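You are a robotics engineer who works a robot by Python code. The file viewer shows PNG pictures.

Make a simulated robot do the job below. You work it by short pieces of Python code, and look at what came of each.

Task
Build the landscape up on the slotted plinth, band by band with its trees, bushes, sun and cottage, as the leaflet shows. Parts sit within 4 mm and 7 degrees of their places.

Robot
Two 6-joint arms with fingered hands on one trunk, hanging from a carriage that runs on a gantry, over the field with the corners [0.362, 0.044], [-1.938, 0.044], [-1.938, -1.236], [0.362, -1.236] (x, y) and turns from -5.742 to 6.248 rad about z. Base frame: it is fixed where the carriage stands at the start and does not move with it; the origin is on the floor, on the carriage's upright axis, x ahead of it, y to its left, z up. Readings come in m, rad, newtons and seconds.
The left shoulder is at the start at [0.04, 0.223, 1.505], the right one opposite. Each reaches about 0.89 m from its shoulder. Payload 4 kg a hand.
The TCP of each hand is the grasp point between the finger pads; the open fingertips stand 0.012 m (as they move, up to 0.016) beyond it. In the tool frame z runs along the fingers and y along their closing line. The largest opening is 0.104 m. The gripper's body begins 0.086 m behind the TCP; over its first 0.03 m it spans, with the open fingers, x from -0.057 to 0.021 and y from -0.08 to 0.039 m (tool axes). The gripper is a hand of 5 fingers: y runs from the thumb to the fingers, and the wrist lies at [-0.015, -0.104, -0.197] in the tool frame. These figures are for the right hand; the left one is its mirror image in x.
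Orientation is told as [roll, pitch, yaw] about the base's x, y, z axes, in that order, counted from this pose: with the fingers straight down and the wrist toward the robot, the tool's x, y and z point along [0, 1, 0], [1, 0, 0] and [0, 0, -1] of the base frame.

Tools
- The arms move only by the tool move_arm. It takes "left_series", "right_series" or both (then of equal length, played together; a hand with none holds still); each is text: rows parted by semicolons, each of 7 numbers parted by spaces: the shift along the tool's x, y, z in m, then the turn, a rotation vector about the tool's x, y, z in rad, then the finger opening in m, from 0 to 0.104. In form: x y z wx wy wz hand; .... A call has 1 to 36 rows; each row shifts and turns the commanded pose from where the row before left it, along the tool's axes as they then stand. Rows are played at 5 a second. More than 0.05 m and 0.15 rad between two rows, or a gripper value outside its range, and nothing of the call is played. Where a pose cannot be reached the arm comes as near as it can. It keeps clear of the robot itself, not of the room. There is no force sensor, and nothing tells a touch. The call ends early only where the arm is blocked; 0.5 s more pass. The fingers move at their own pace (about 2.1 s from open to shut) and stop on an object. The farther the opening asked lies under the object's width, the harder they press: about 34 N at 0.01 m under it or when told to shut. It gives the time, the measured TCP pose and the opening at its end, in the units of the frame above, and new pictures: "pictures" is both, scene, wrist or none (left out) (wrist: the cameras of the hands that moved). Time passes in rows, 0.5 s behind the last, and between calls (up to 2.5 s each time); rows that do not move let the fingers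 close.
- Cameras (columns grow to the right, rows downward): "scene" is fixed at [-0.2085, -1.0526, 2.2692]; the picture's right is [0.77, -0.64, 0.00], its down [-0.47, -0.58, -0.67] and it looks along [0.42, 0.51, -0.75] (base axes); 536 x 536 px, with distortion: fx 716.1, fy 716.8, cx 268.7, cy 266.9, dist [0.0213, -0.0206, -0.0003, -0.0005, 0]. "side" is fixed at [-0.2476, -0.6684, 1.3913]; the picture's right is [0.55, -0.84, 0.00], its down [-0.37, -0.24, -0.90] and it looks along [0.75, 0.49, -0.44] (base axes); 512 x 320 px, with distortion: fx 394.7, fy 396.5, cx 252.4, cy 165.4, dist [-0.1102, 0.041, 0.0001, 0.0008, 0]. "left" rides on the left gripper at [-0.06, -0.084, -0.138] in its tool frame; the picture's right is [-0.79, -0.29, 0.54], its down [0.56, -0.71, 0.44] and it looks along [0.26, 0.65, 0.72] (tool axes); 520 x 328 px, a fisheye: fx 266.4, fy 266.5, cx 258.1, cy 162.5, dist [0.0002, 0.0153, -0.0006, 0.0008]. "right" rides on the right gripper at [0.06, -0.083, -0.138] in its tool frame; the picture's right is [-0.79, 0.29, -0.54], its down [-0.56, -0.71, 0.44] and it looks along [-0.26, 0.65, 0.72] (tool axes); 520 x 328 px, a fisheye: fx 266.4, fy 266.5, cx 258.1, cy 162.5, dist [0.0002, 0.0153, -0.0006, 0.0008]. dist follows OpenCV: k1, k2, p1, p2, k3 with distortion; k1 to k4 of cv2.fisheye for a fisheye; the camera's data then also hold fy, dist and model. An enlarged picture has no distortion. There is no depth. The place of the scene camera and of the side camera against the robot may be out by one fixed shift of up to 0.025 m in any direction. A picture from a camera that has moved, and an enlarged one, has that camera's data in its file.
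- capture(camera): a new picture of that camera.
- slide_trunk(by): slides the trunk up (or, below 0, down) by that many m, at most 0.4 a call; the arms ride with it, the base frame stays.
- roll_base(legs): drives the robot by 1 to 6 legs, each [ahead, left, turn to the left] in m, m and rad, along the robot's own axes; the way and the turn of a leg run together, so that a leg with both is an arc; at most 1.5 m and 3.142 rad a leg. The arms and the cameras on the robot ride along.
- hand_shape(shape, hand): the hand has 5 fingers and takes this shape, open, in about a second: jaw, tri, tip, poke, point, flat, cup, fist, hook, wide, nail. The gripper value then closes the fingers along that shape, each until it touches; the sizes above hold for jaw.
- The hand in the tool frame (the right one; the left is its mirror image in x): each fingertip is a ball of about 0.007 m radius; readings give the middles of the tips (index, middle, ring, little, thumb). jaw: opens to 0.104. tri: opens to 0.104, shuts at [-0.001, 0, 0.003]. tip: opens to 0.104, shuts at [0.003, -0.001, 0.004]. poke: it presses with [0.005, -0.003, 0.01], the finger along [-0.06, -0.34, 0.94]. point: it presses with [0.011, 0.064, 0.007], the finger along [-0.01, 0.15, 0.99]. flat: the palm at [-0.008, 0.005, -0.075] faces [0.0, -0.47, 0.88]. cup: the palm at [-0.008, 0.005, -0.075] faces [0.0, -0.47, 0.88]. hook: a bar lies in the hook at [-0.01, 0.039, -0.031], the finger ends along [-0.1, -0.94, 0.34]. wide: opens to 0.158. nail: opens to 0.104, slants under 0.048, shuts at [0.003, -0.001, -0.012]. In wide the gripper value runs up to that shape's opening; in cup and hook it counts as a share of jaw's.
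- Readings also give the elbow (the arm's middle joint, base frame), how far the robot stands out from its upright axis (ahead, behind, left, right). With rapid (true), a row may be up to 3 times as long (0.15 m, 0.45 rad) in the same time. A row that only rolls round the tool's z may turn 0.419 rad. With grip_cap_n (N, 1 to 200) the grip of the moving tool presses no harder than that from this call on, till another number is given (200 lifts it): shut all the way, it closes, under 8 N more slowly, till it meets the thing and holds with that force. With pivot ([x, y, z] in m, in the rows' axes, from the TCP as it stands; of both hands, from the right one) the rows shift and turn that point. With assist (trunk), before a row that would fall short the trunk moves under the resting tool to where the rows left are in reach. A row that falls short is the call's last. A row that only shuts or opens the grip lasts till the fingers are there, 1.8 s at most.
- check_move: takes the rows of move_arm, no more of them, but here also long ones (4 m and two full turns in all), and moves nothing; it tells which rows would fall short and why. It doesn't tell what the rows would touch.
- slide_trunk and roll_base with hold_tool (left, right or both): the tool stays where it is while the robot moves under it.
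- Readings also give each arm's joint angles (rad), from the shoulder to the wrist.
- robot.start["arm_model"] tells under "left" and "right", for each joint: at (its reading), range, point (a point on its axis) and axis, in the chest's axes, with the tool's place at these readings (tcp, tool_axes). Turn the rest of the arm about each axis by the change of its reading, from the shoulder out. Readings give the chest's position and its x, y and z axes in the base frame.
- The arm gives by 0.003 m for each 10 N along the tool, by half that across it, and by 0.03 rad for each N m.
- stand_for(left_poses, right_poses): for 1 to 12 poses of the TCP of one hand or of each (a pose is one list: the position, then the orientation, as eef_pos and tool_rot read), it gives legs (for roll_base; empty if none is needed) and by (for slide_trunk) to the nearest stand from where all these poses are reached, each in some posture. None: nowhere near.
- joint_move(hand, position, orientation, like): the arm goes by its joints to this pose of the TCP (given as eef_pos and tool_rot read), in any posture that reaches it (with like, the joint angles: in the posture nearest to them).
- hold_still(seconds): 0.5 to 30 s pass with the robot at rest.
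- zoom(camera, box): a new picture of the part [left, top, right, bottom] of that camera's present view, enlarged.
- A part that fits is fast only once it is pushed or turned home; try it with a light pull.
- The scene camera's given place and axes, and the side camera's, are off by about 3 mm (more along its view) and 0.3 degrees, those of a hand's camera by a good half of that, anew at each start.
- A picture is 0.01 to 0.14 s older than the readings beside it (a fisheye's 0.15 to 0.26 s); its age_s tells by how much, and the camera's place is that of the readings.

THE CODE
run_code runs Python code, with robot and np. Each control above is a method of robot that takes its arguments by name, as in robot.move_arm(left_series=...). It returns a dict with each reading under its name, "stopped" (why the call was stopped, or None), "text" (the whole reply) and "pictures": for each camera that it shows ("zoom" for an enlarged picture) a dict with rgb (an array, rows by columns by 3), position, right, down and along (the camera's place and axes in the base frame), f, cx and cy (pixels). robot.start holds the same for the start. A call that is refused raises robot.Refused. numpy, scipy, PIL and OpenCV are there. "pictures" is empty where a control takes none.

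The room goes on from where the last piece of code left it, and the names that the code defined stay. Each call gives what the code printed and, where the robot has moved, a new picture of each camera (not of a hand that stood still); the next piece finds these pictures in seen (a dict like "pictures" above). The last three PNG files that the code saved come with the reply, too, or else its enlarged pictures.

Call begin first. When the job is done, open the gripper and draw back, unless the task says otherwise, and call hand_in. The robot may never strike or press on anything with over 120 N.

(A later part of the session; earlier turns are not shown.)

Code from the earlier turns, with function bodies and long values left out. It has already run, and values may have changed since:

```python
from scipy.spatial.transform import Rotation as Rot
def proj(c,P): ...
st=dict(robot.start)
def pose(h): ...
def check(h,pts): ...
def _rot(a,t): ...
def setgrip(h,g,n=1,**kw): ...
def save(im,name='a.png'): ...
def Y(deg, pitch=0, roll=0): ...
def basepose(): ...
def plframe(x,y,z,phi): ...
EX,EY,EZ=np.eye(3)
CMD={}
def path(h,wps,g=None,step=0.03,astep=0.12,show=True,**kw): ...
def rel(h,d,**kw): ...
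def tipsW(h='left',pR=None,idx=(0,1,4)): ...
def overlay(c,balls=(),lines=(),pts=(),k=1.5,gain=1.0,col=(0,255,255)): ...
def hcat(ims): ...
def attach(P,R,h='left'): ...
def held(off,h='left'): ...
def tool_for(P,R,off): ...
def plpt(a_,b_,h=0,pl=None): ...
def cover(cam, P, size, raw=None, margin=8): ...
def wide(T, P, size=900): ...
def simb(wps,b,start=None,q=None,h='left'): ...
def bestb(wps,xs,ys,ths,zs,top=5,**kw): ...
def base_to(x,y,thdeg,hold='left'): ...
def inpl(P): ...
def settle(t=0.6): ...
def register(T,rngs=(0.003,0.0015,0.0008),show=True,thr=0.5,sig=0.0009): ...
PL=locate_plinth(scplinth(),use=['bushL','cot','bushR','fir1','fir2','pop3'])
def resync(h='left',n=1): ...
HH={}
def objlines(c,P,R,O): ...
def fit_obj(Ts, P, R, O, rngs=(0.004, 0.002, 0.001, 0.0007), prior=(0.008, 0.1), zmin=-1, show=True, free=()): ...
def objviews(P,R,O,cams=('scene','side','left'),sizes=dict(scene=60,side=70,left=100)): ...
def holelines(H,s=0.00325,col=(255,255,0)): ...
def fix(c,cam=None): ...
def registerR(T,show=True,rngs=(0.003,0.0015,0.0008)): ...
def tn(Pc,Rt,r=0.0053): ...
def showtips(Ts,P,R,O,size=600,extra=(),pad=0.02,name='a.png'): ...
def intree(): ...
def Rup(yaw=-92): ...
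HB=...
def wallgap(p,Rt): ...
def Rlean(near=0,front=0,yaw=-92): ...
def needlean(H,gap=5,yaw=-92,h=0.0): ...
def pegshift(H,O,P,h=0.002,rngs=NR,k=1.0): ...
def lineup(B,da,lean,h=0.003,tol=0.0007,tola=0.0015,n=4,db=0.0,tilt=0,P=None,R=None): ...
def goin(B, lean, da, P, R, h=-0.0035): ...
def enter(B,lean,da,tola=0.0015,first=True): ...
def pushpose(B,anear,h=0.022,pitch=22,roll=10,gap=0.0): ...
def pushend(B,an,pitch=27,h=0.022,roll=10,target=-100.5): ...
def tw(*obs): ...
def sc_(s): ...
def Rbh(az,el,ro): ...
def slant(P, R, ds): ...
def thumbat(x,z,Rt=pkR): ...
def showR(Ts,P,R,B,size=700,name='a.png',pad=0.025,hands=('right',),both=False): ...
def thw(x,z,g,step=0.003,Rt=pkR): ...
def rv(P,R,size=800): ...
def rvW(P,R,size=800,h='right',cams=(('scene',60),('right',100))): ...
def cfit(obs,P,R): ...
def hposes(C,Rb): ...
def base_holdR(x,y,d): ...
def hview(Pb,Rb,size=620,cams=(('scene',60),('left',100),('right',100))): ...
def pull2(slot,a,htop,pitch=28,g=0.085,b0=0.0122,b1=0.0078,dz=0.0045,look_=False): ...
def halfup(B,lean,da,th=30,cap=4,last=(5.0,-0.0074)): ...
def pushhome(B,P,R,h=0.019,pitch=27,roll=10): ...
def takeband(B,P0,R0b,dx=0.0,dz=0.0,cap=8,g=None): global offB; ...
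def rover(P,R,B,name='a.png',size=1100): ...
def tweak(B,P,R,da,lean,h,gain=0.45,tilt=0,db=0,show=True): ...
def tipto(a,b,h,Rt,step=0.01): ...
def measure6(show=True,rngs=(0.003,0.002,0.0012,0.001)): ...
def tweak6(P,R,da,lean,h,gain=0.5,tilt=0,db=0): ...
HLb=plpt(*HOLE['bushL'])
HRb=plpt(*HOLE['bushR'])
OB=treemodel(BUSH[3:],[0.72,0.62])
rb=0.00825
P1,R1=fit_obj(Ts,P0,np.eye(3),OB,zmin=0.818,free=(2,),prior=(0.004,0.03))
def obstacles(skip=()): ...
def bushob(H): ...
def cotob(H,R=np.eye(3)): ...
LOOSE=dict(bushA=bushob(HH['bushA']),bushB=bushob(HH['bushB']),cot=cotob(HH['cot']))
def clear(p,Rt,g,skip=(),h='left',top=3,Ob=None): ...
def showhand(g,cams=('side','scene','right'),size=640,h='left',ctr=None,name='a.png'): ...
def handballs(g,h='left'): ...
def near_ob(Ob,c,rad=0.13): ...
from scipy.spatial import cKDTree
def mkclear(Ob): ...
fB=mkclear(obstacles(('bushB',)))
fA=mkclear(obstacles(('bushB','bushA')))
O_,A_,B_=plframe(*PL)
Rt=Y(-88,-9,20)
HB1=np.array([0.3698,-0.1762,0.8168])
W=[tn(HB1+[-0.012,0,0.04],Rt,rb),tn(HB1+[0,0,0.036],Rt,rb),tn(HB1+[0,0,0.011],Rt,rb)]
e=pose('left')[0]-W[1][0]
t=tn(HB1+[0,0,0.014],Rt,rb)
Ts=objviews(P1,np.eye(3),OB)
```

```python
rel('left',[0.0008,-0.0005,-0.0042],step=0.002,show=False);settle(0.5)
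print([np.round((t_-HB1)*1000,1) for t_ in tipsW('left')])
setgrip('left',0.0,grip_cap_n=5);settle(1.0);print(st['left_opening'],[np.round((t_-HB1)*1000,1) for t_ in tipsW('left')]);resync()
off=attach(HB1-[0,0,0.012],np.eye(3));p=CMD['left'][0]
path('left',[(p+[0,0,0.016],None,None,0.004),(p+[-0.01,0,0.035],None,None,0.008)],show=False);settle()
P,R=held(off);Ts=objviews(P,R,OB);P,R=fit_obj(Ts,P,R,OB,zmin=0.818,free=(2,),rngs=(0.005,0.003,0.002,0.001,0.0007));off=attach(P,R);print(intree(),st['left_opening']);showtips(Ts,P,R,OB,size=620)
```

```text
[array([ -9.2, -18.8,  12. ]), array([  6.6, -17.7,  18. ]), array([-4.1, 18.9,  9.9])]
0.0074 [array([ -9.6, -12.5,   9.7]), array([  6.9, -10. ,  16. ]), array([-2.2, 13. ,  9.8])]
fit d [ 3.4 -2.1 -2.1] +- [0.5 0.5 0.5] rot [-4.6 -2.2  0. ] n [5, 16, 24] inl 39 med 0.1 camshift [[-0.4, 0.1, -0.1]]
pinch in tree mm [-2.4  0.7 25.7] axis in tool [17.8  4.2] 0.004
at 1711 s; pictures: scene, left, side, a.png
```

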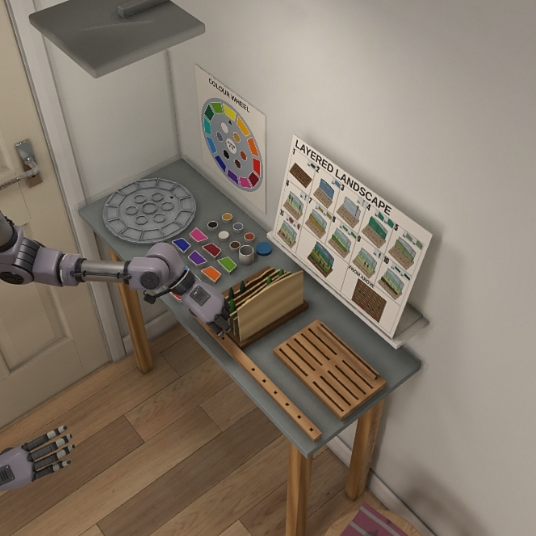

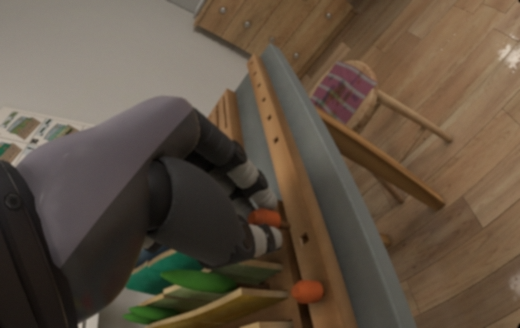

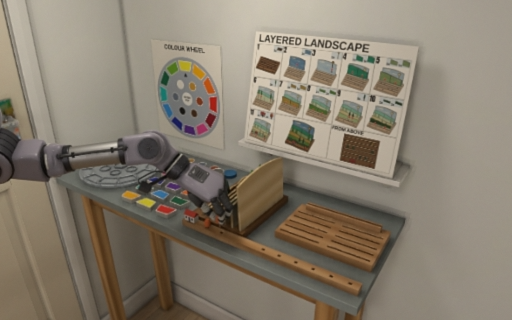

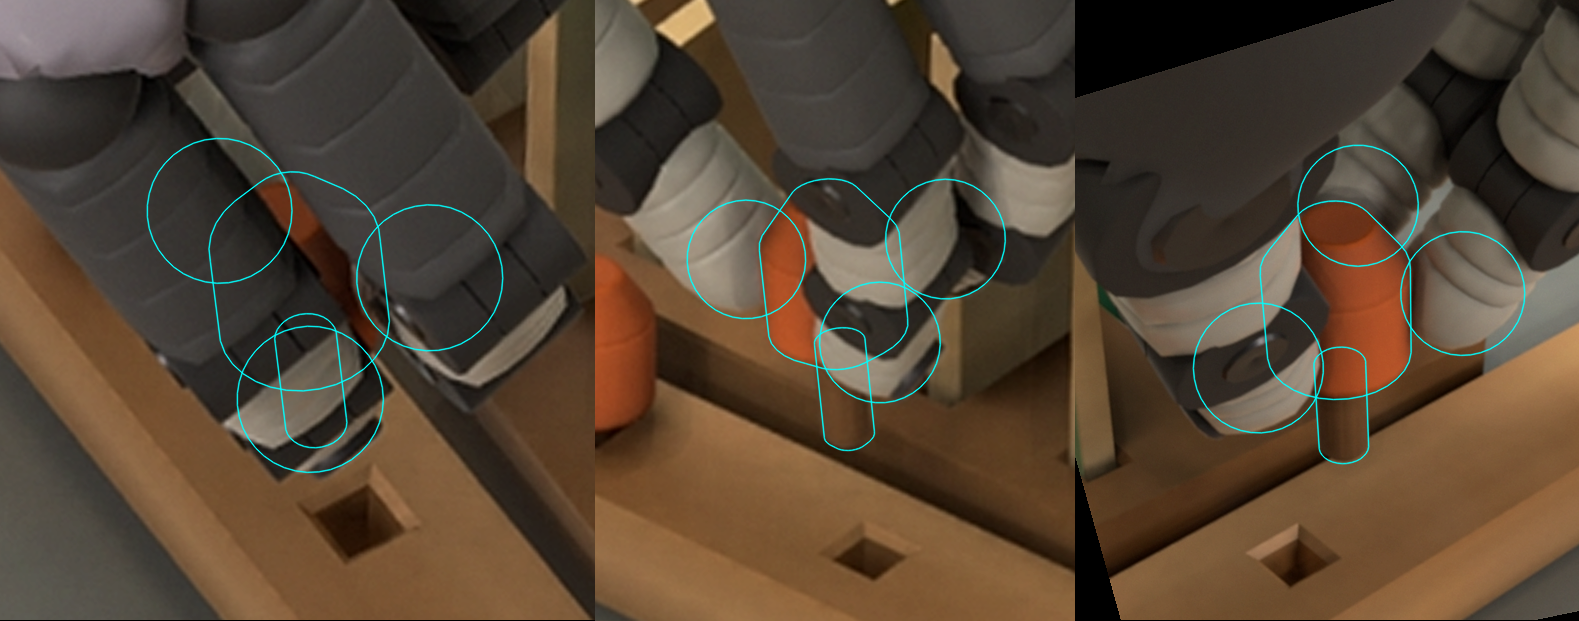

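```python
print(st['left_opening'],[st['left_fingertips'][i] for i in(0,1,4)])
LOOSE.pop('bushB',None);fA=mkclear(obstacles())
H=HRb
for yaw in(0,6,12,18,24):
    print(yaw,[fA(*tool_for(H+[0,0,h_],Rup(yaw),off),g_,top=2) for h_,g_ in((0.003,0.012),(-0.009,0.012),(-0.009,0.02))])
P,R=held(off);yw=12
W=[tool_for([0.352,-0.16,0.87],R,off),tool_for([0.36,-0.07,0.885],Rup(-60),off),tool_for([0.40,-0.035,0.885],Rup(-20),off),tool_for(H+[0,0.025,0.05],Rup(yw),off),tool_for(H+[0,0.008,0.012],Rup(yw),off),tool_for(H+[0,0,-0.009],Rup(yw),off)]
def pathclear(W,g,f,h='left',n=6):
    p,R=CMD[h];out=[]
    for p1,R1,*_ in W:
        rv=Rot.from_matrix(R.T@R1).as_rotvec();out.append(min(f(p+(p1-p)*i/n,R@Rot.from_rotvec(rv*i/n).as_matrix(),g,h) for i in range(1,n+1)));p,R=p1,R1
    return out
print(pathclear(W,0.012,fA))
print(simb(W,(-0.2,-0.04,-45,1.41)))
bestb(W[1:],[-0.24,-0.2,-0.16,-0.12],[-0.04,0.0,0.04],[-52,-45,-38,-30],[1.41],start=W[0],top=5)
```

```text
0.004 [[-0.0061, 0.0122, 0.0042], [0.0103, 0.0112, 0.004], [0.0009, -0.0124, 0.0045]]
0 [[(-2.1, 'fir2', 5), (5.8, 'drkR', 0)], [(-2.7, 'fir2', 5), (1.8, 'drkR', 3)], [(-3.7, 'fir2', 5), (1.8, 'drkR', 3)]]
6 [[(-0.9, 'fir2', 5), (6.8, 'drkR', 0)], [(-1.5, 'fir2', 5), (3.2, 'drkR', 3)], [(-1.9, 'fir2', 5), (3.4, 'drkR', 3)]]
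12 [[(1.1, 'fir2', 5), (7.9, 'drkR', 2)], [(0.7, 'fir2', 5), (4.2, 'drkR', 2)], [(0.8, 'fir2', 5), (3.2, 'drkR', 2)]]
18 [[(3.8, 'fir2', 5), (6.9, 'drkR', 2)], [(2.9, 'drkR', 2), (3.4, 'fir2', 5)], [(1.6, 'drkR', 2), (4.0, 'fir2', 5)]]
24 [[(3.2, 'sky', 12), (6.1, 'drkR', 2)], [(-3.7, 'sky', 12), (1.8, 'drkR', 2)], [(-3.7, 'sky', 12), (0.1, 'drkR', 2)]]
[(20.3, 'tealR', 1), (41.1, 'paleR', 1), (56.9, 'cot', 0), (42.0, 'fir2', 3), (11.8, 'fir2', 5), (0.7, 'fir2', 5)]
(np.float64(0.6441180489892239), (np.float64(0.11100077218872666), np.float64(0.4446654146967672), np.float64(5.19476091863016e-05), np.float64(0.04323541469676716)))
1.02 [0.105 0.501 0.    0.157] (-0.2, -0.04, -52, 1.41)
1.0 [0.105 0.553 0.    0.151] (-0.24, 0.0, -52, 1.41)
1.0 [0.1   0.566 0.    0.21 ] (-0.24, -0.04, -52, 1.41)
0.83 [0.092 0.5   0.    0.099] (-0.24, 0.04, -52, 1.41)
0.83 [0.114 0.499 0.    0.098] (-0.2, 0.0, -52, 1.41)
at 1711 s; pictures: none, as the robot has not moved
```

```python
for yaw in(6,10,14,18):
    Rw=Rlean(0,6,yaw);print(yaw,np.round(Rw[:,2],2),[fA(*tool_for(H+[0,0,h_],Rw,off),g_,top=2) for h_,g_ in((0.003,0.012),(-0.007,0.02))])
yw=12;Rw=Rlean(0,6,yw)
W=W[:3]+[tool_for(H+[0,0.025,0.05],Rw,off)]
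path('left',[(W[0][0],W[0][1],None,0.012),(W[1][0],W[1][1],None,0.02)],astep=0.08,show=False)
base_to(-0.22,-0.02,-52,hold='left');resync()
path('left',[(w[0],w[1],None,0.02) for w in W[2:]],astep=0.08,show=False);settle(0.5)
print(st['left_opening'],np.round(pose('right')[0],3))
c=fix(dict(robot.capture(camera='right')['pictures']['right'],cam='right'));print(np.round(c['position'],3))
```

```text
6 [0.   0.1  0.99] [[(5.5, 'fir2', 5), (9.3, 'drkR', 0)], [(4.5, 'fir2', 5), (7.2, 'drkR', 0)]]
10 [0.   0.1  0.99] [[(6.9, 'fir2', 5), (10.1, 'drkR', 0)], [(6.3, 'fir2', 5), (6.4, 'drkR', 2)]]
14 [0.   0.1  0.99] [[(8.5, 'fir2', 5), (10.1, 'drkR', 2)], [(5.3, 'drkR', 2), (8.3, 'fir2', 5)]]
18 [0.   0.1  0.99] [[(9.5, 'drkR', 2), (10.4, 'fir2', 5)], [(4.3, 'drkR', 2), (10.5, 'fir2', 5)]]
base [ -0.22   -0.02  -52.104   1.41 ] left [0.3548, -0.0729, 0.9115] [0.313, -0.076, -1.049]
0.0064 [-0.144 -0.172  0.868]
[-0.289 -0.092  0.919]
at 1721 s; pictures: scene, right, left, side
```

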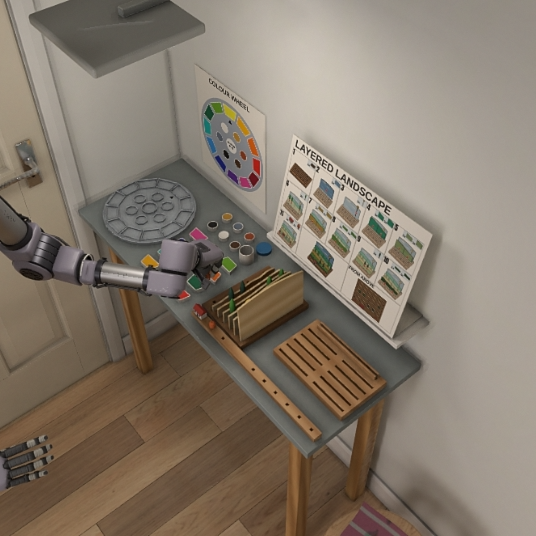

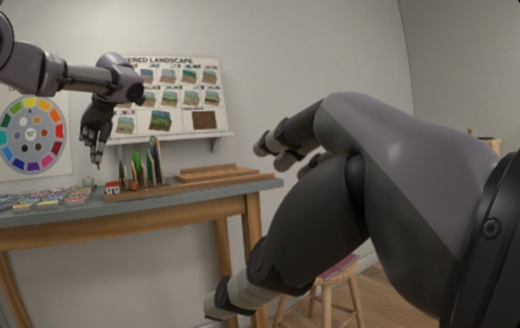

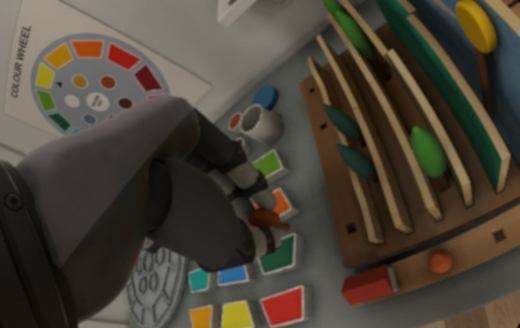

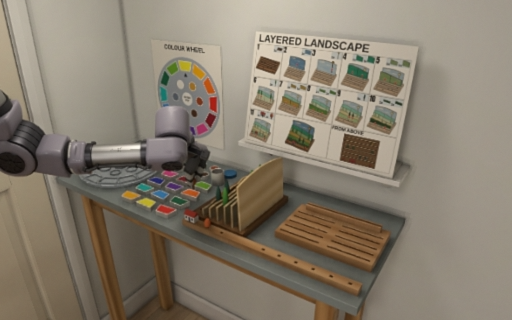

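```python
resync();pr,Rr=CMD['right'];PR_far=(pr.copy(),Rr.copy())
print(np.round(st['left_elbow'],3) if 'left_elbow' in st else [k for k in st.keys()])
for d,dz in(([0.25,0.17,0.01],0),([0.22,0.17,0.01],0),([0.2,0.17,0.03],0),([0.2,0.17,0.03],10),([0.25,0.17,0.03],10)):
    Rn=_rot(EZ,np.radians(dz))@Rr;s=simb([(pr+d,Rn)],basepose()[:2]+(np.degrees(basepose()[2]),1.41),h='right');print(d,dz,s[0],np.round(s[1],3))
```

```text
[0.081 0.112 1.078]
[0.25, 0.17, 0.01] 0 -1 [ 0.074  0.     0.015 -0.401]
[0.22, 0.17, 0.01] 0 -1 [ 0.075  0.     0.029 -0.401]
[0.2, 0.17, 0.03] 0 -1 [ 0.078  0.     0.032 -0.401]
[0.2, 0.17, 0.03] 10 -1 [ 0.081  0.     0.027 -0.401]
[0.25, 0.17, 0.03] 10 -1 [ 0.08   0.     0.024 -0.401]
at 1723 s; pictures: none, as the robot has not moved
```

```python
def pegm(O,H,cams=('side','scene'),rngs=(0.004,0.002,0.001,0.0007),prior=(0.005,0.06),show=True,hand='left'):
    global off
    P,R=held(off,hand);V=np.vstack([P+v@R.T for v,_ in O['parts']])[::7]
    G=np.array([plpt(a_,b_) for a_ in(-0.1,-0.05,0,0.05,0.1) for b_ in(-0.075,0.0,0.075)])
    raw=robot.capture(camera=hand)['pictures'][hand];uv=proj(fix(dict(raw,cam=hand)),G);k=(uv[:,0]>200) if hand=='left' else (uv[:,0]<320)
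    T=cover(hand,np.vstack([V,G[k]]),125,raw=raw);T,_=register(T,show=show);Ts=[T]
    for c in cams:
        if c=='right': Ts.append(registerR(cover('right',np.vstack([V,G]),87),show=show))
        else: Ts.append(cover(c,np.vstack([V,H]),dict(scene=60,side=70)[c]))
    P,R=fit_obj(Ts,P,R,O,rngs=rngs,prior=prior,zmin=PL[2]+0.001);off=attach(P,R,hand);O_,A_,B_=plframe(*PL)
    print('  foot-hole mm',np.round(inpl(P)-inpl(H),1),'lean (near, back) deg',np.round(np.degrees(np.arcsin([R[:,2]@A_,R[:,2]@B_])),1),intree(),'open',st[hand+'_opening']);O['Ts']=Ts
    if show:
        VV=np.vstack([V+d*0.014 for d in np.r_[np.eye(3),-np.eye(3)]]+[H[None]]);ims=[]
        for T_ in Ts: W=wide(T_,VV,640);ims.append(overlay(W,lines=objlines(W,P,R,O)+[holelines(H)],k=1,gain=1.4))
        save(hcat(ims))
    return P,R
t=tool_for(H+[0,0.008,0.012],Rw,off);path('left',[(t[0],t[1],None,0.008)],show=False);settle(0.5)
P,R=pegm(OB,H,rngs=(0.006,0.004,0.002,0.001,0.0007),prior=(0.008,0.1))
```

```text
cam reg d [-0.1 -0.6 -0.4] [-0.04  0.02 -0.02] n 34 inl 28 med 0.11
fit d [-0.8 -1.6  2.1] +- [0.4 0.5 0.5] rot [ 3.1  1.4 -0.1] n [23, 22, 10] inl 44 med 0.11 camshift []
  foot-hole mm [ 1.  -6.4 14.1] lean (near, back) deg [-1.5 -2.9] pinch in tree mm [ 0.6 -0.1 23.8] axis in tool [14.4  4.9] open 0.0064
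at 1728 s; pictures: scene, left, side, a.png
```

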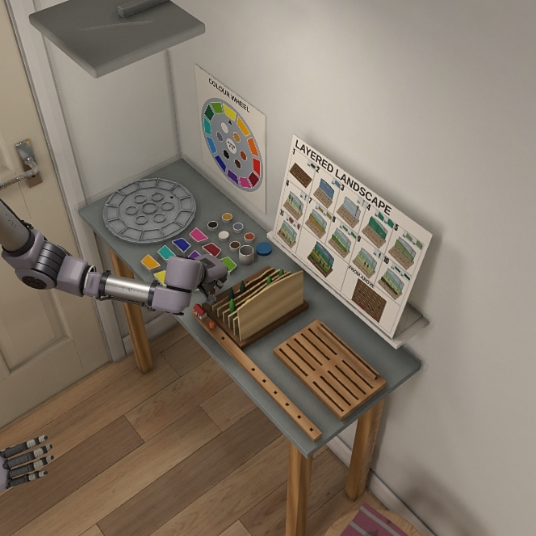

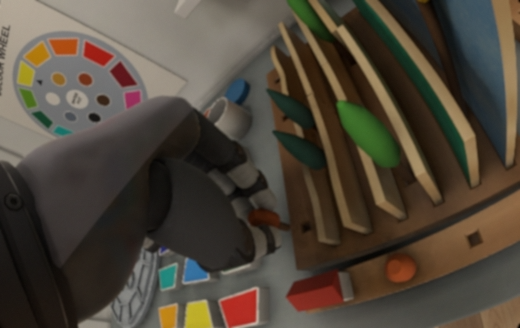

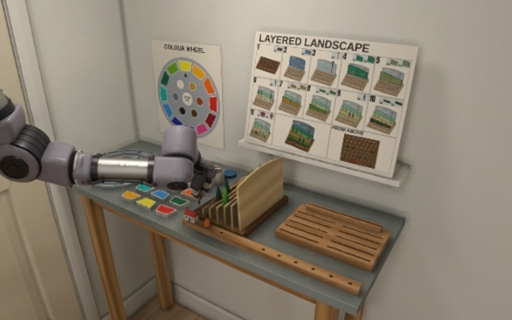

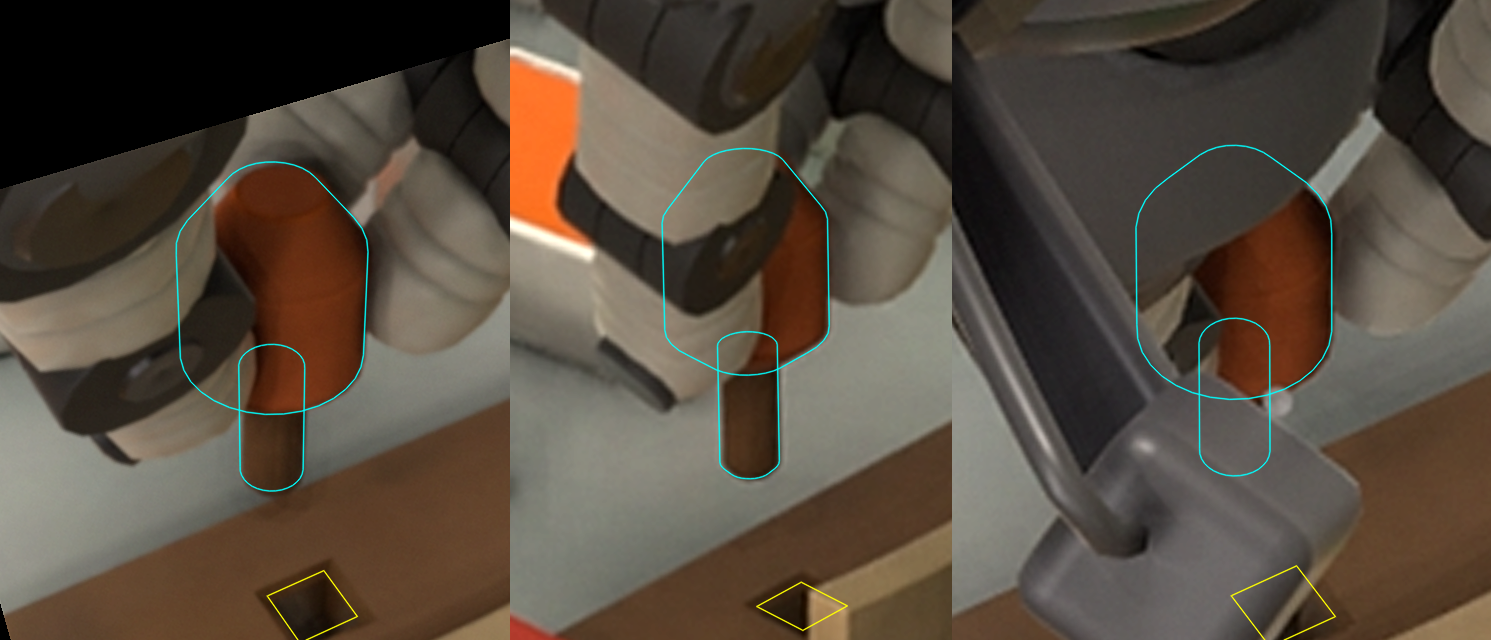

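```python
def pegsh(H,O,P,h=0.0025,k=1.0,hand='left',**kw):
    d=(H+[0,0,h]-P)*k;p=CMD[hand][0];path(hand,[(p+[d[0],d[1],max(d[2]*0.5,d[2]+0.001)],None,None,0.003),(p+d,None,None,0.003)],show=False);settle(0.5)
    return pegm(O,H,hand=hand,**kw)
P,R=pegsh(H,OB,P,rngs=(0.003,0.002,0.001,0.0007))
```

```text
cam reg d [ 0.5 -0.   0.8] [ 0.02 -0.06 -0.01] n 17 inl 6 med 0.34
fit d [ 0.9  1.1 -3.2] +- [0.5 0.6 0.8] rot [-0.3 -1.1 -0.2] n [21, 10, 10] inl 31 med 0.14 camshift []
  foot-hole mm [-0.9 -1.1 -0.7] lean (near, back) deg [-0.4 -3.1] pinch in tree mm [-0.6  0.7 26.9] axis in tool [14.9  3.8] open 0.0057
at 1732 s; pictures: scene, left, side, a.png
```

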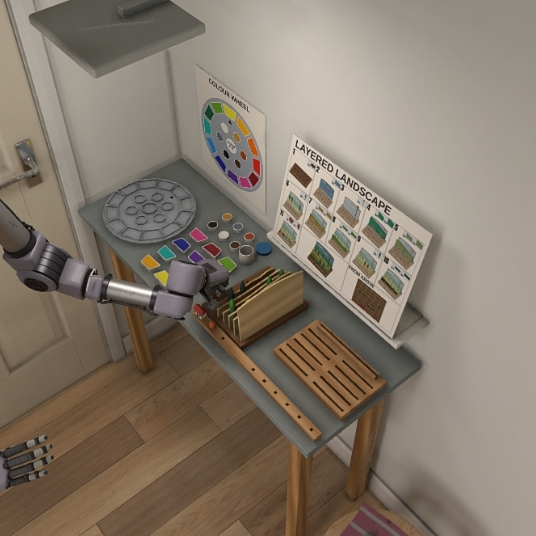

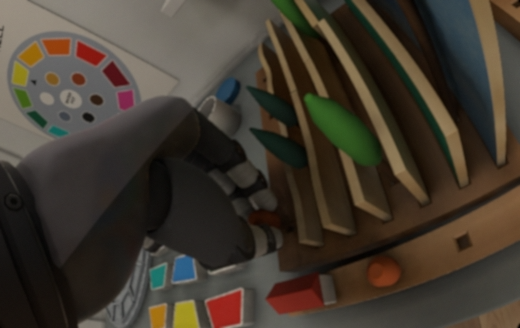

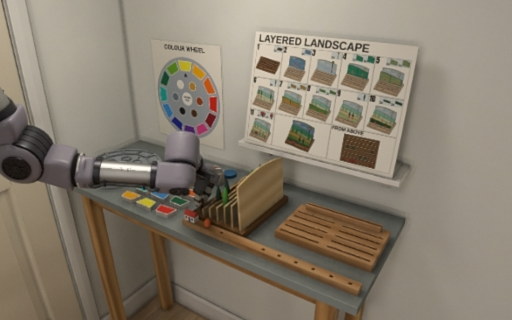

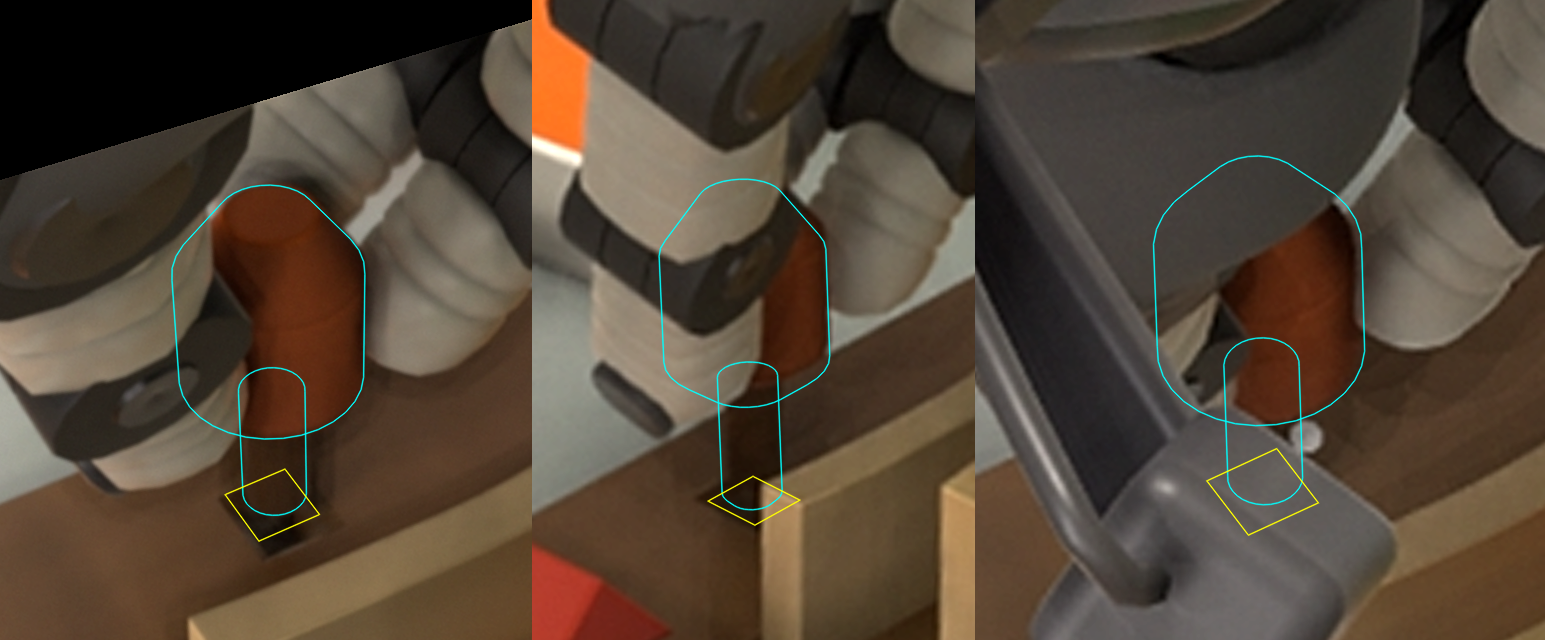

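```python
off=attach(H+[0.0003,0.0004,0.0022],R)
rel('left',[-0.0002,-0.0004,-0.0068],step=0.0017,show=False);settle(0.5)
def peglook(O,H,hand='left',cams=('side',),gain=2.2,size=750,lines=True):
    P,R=held(off,hand);V=np.vstack([P+v@R.T for v,_ in O['parts']])[::7];VV=np.vstack([V+d*0.012 for d in np.r_[np.eye(3),-np.eye(3)]]+[H[None]]);ims=[]
    for c in (hand,)+tuple(cams):
        T=cover(c,VV,dict(scene=60,side=70,left=100,right=100)[c]);W=wide(T,VV,size);ims.append(overlay(W,lines=(objlines(W,P,R,O)+[holelines(H)]) if lines else [],k=1,gain=gain))
    save(hcat(ims));print('meas-cmd',np.round((pose(hand)[0]-CMD[hand][0])*1000,1),'open',st[hand+'_opening'])
peglook(OB,H)
```

```text
meas-cmd [-1.7 -0.6  0.8] open 0.006
at 1736 s; pictures: scene, left, side, a.png
```

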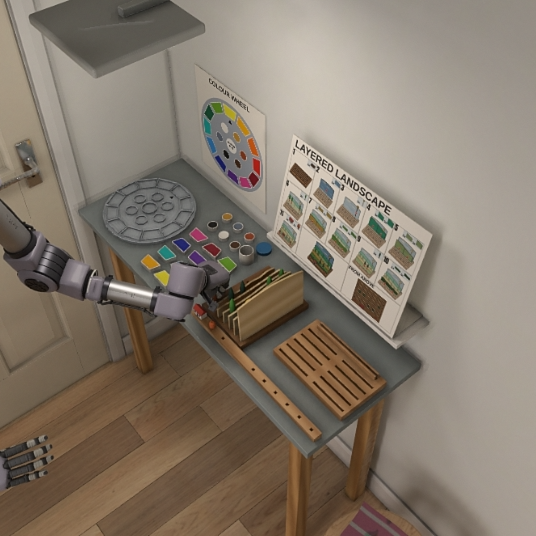

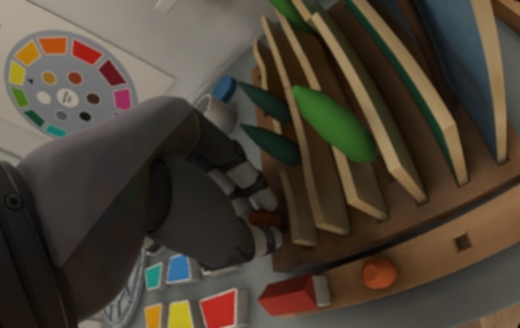

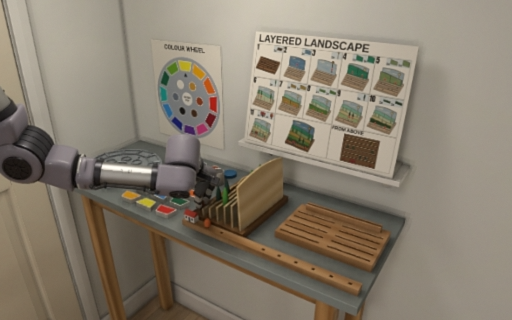

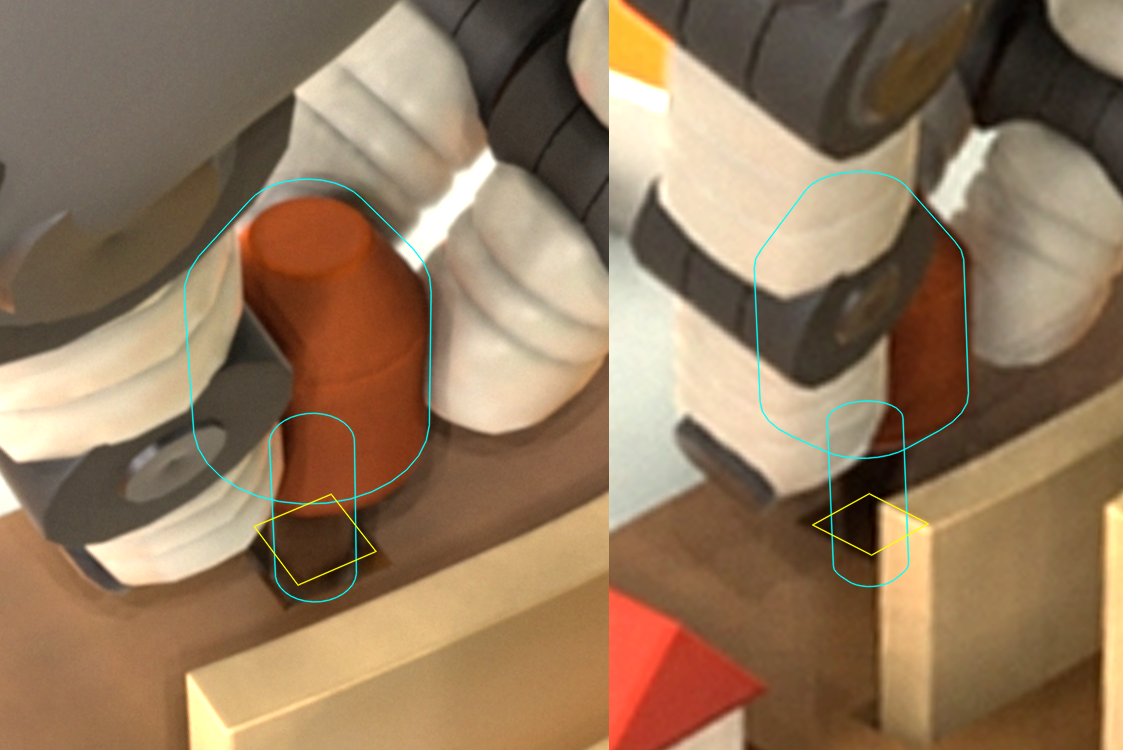

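```python
O_,A_,B_=plframe(*PL)
rel('left',B_*0.001+[0,0,-0.005],step=0.0015,show=False);settle(0.5)
print('meas-cmd',np.round((pose('left')[0]-CMD['left'][0])*1000,1),'open',st['left_opening'])
setgrip('left',0.019,n=3);settle(0.5)
off=attach(H-[0,0,0.012],np.eye(3));peglook(OB,H)
```

```text
meas-cmd [-1.6 -0.3 -1.1] open 0.0055
meas-cmd [-1.5 -0.3 -1. ] open 0.021
at 1742 s; pictures: scene, left, side, a.png
```

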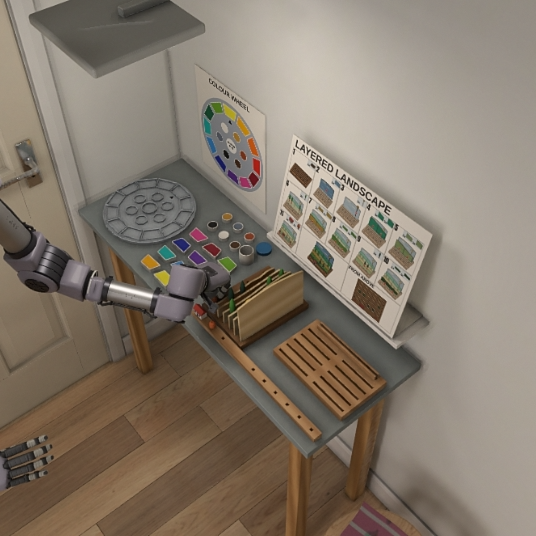

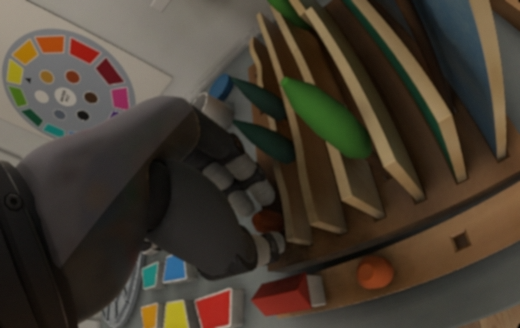

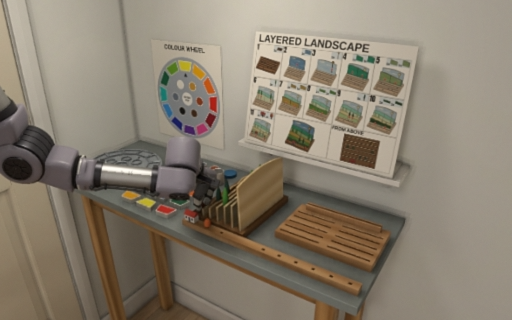

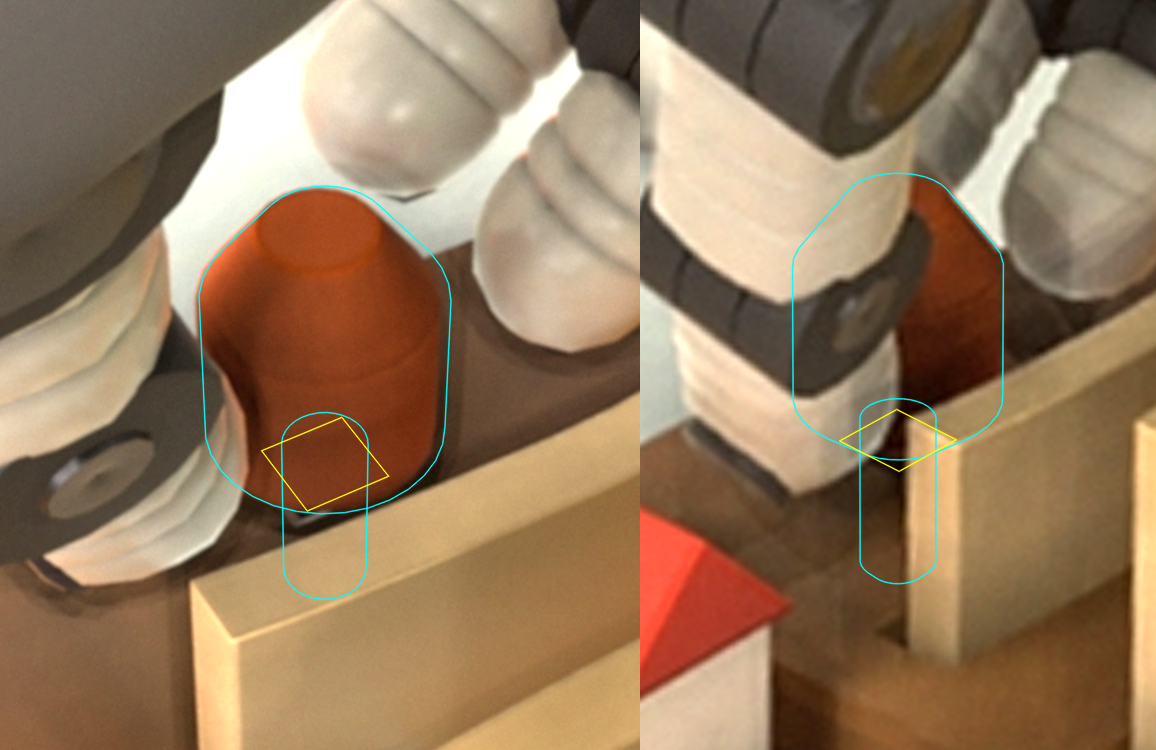

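```python
p=CMD['left'][0]
path('left',[(p+[0,0,0.018],None,None,0.004),(p+[0,0.012,0.05],None,None,0.01),(p+[-0.01,0.035,0.08],None,None,0.015)],show=False);settle(0.5);resync()
LOOSE['bushR']=bushob(HRb);fA=mkclear(obstacles(('bushA',)))
HA1=HH['bushA']+[0.0003,0,0]
Rt=Y(-68,-12,12);print([fA(*tn(HA1+[0,0,0.011+dz],Rt,rb),0.022,top=2) for dz in(0,0.012,0.024)])
W=[tn([0.36,-0.07,0.90],Y(-60,-10,14),rb),tn(HA1+[-0.015,0,0.06],Rt,rb),tn(HA1+[0,0,0.036],Rt,rb)]
print(pathclear(W,0.022,fA));print(simb(W+[tn(HA1+[0,0,0.011],Rt,rb)],(-0.22,-0.02,-52,1.41)),simb(W+[tn(HA1+[0,0,0.011],Rt,rb)],(-0.22,-0.02,-45,1.41)))
path('left',[(W[0][0],W[0][1],0.022,0.02)],astep=0.1,show=False)
base_to(-0.22,-0.02,-45,hold='left');resync()
path('left',[(W[1][0],Rt,0.022,0.015),(W[2][0],Rt,0.022,0.006)],astep=0.08,show=False);settle(0.5)
P0=HA1-[0,0,0.012];Ts=objviews(P0,np.eye(3),OB);P1,R1=fit_obj(Ts,P0,np.eye(3),OB,zmin=0.818,free=(2,),prior=(0.004,0.03));showtips(Ts,P1,R1,OB,size=620,pad=0.03);print(P1)
print([np.round((t_-HA1)*1000,1) for t_ in tipsW('left')])
```

```text
[[(1.4, 'paleR', 6), (3.6, 'cot', 9)], [(3.7, 'paleR', 8), (4.6, 'yelR', 1)], [(4.6, 'yelR', 1), (5.3, 'paleR', 4)]]
[(49.3, 'cot', 2), (27.1, 'yelR', 1), (4.6, 'yelR', 1)]
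(np.float64(0.8619010716603601), (np.float64(0.08619010716603602), np.float64(0.505423789619927), np.float64(6.164295345876481e-05), np.float64(0.2906835483147672))) (np.float64(0.9452776754890051), (np.float64(0.09492305044596533), np.float64(0.5350133026467015), np.float64(7.509144419631359e-05), np.float64(0.13358330264670154)))
base [ -0.222  -0.02  -44.911   1.41 ] left [0.3567, -0.0685, 0.9007] [0.25, -0.173, -1.047]
fit d [ 0.3 -0.4 -0.1] +- [0.5 0.6 0.4] rot [-0.  -0.1  0.1] n [17, 27, 24] inl 52 med 0.17 camshift [[-0.4, -0.2, 0.3]]
[ 0.3701 -0.1319  0.8047]
[array([ -1.9, -19.3,  36.1]), array([ 14. , -12.1,  39.8]), array([-8.6, 16.8, 31.6])]
at 1756 s; pictures: scene, right, left, side, a.png
```

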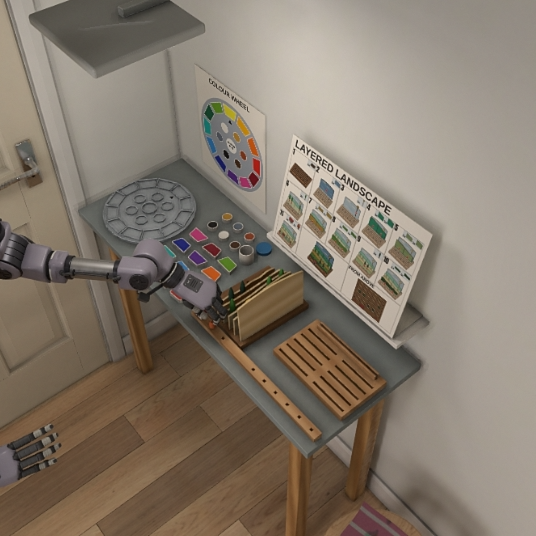

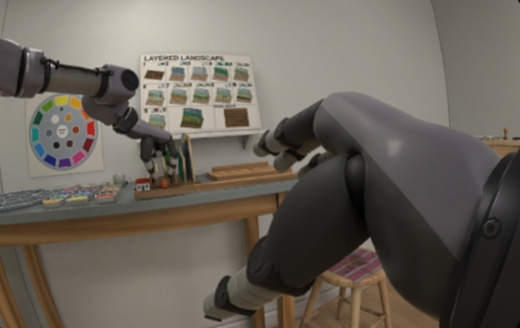

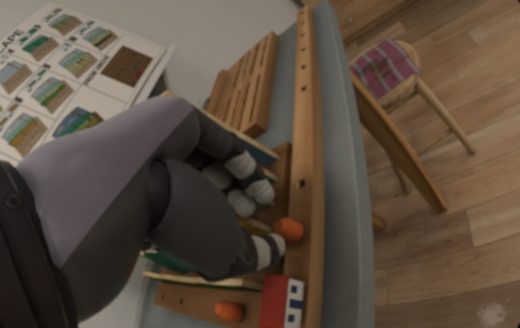

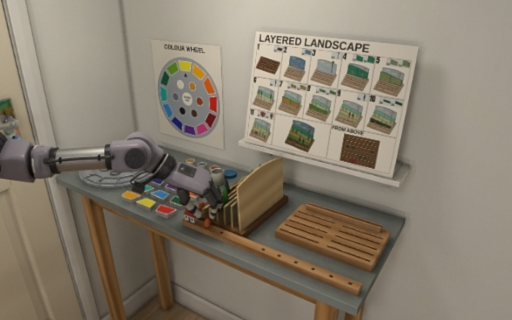

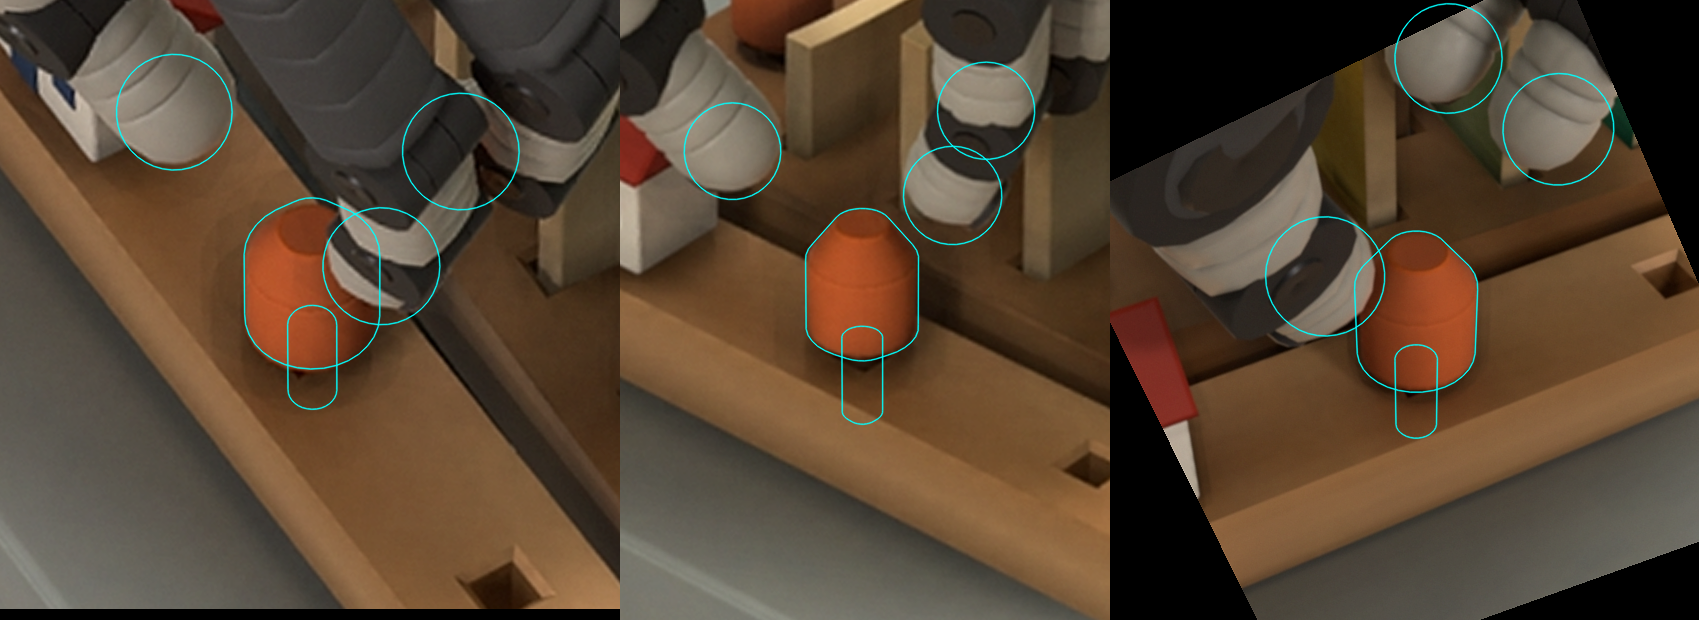

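```python
HA1=np.array([0.3700,-0.1318,0.8168])
rel('left',[-0.0003,-0.0003,-0.023],step=0.004,show=False);settle(0.5)
print([np.round((t_-HA1)*1000,1) for t_ in tipsW('left')])
setgrip('left',0.0,grip_cap_n=5);settle(1.0);print(st['left_opening'],[np.round((t_-HA1)*1000,1) for t_ in tipsW('left')]);resync()
off=attach(HA1-[0,0,0.012],np.eye(3));p=CMD['left'][0]
path('left',[(p+[0,0,0.016],None,None,0.004),(p+[-0.008,0,0.035],None,None,0.008)],show=False);settle()
P,R=held(off);Ts=objviews(P,R,OB);P,R=fit_obj(Ts,P,R,OB,zmin=0.818,free=(2,),rngs=(0.005,0.003,0.002,0.001,0.0007));off=attach(P,R);print(intree(),st['left_opening']);showtips(Ts,P,R,OB,size=620)
LOOSE.pop('bushA',None);fA=mkclear(obstacles())
```

```text
[array([ -1.3, -20.7,  13.7]), array([ 14.6, -13.5,  17.3]), array([-8. , 15.5,  9.2])]
0.0077 [array([ -3.1, -15. ,  11.8]), array([11.3, -5.9, 15.6]), array([-7.1, 10.8,  9.6])]
fit d [-0.1 -0.7 -0.1] +- [0.4 0.4 0.4] rot [-2.  -2.5 -1.1] n [10, 22, 25] inl 47 med 0.14 camshift [[-0.3, -0.5, 0.4]]
pinch in tree mm [ 0.7  0.7 24. ] axis in tool [10.3  9. ] 0.0097
at 1765 s; pictures: scene, left, side, a.png
```

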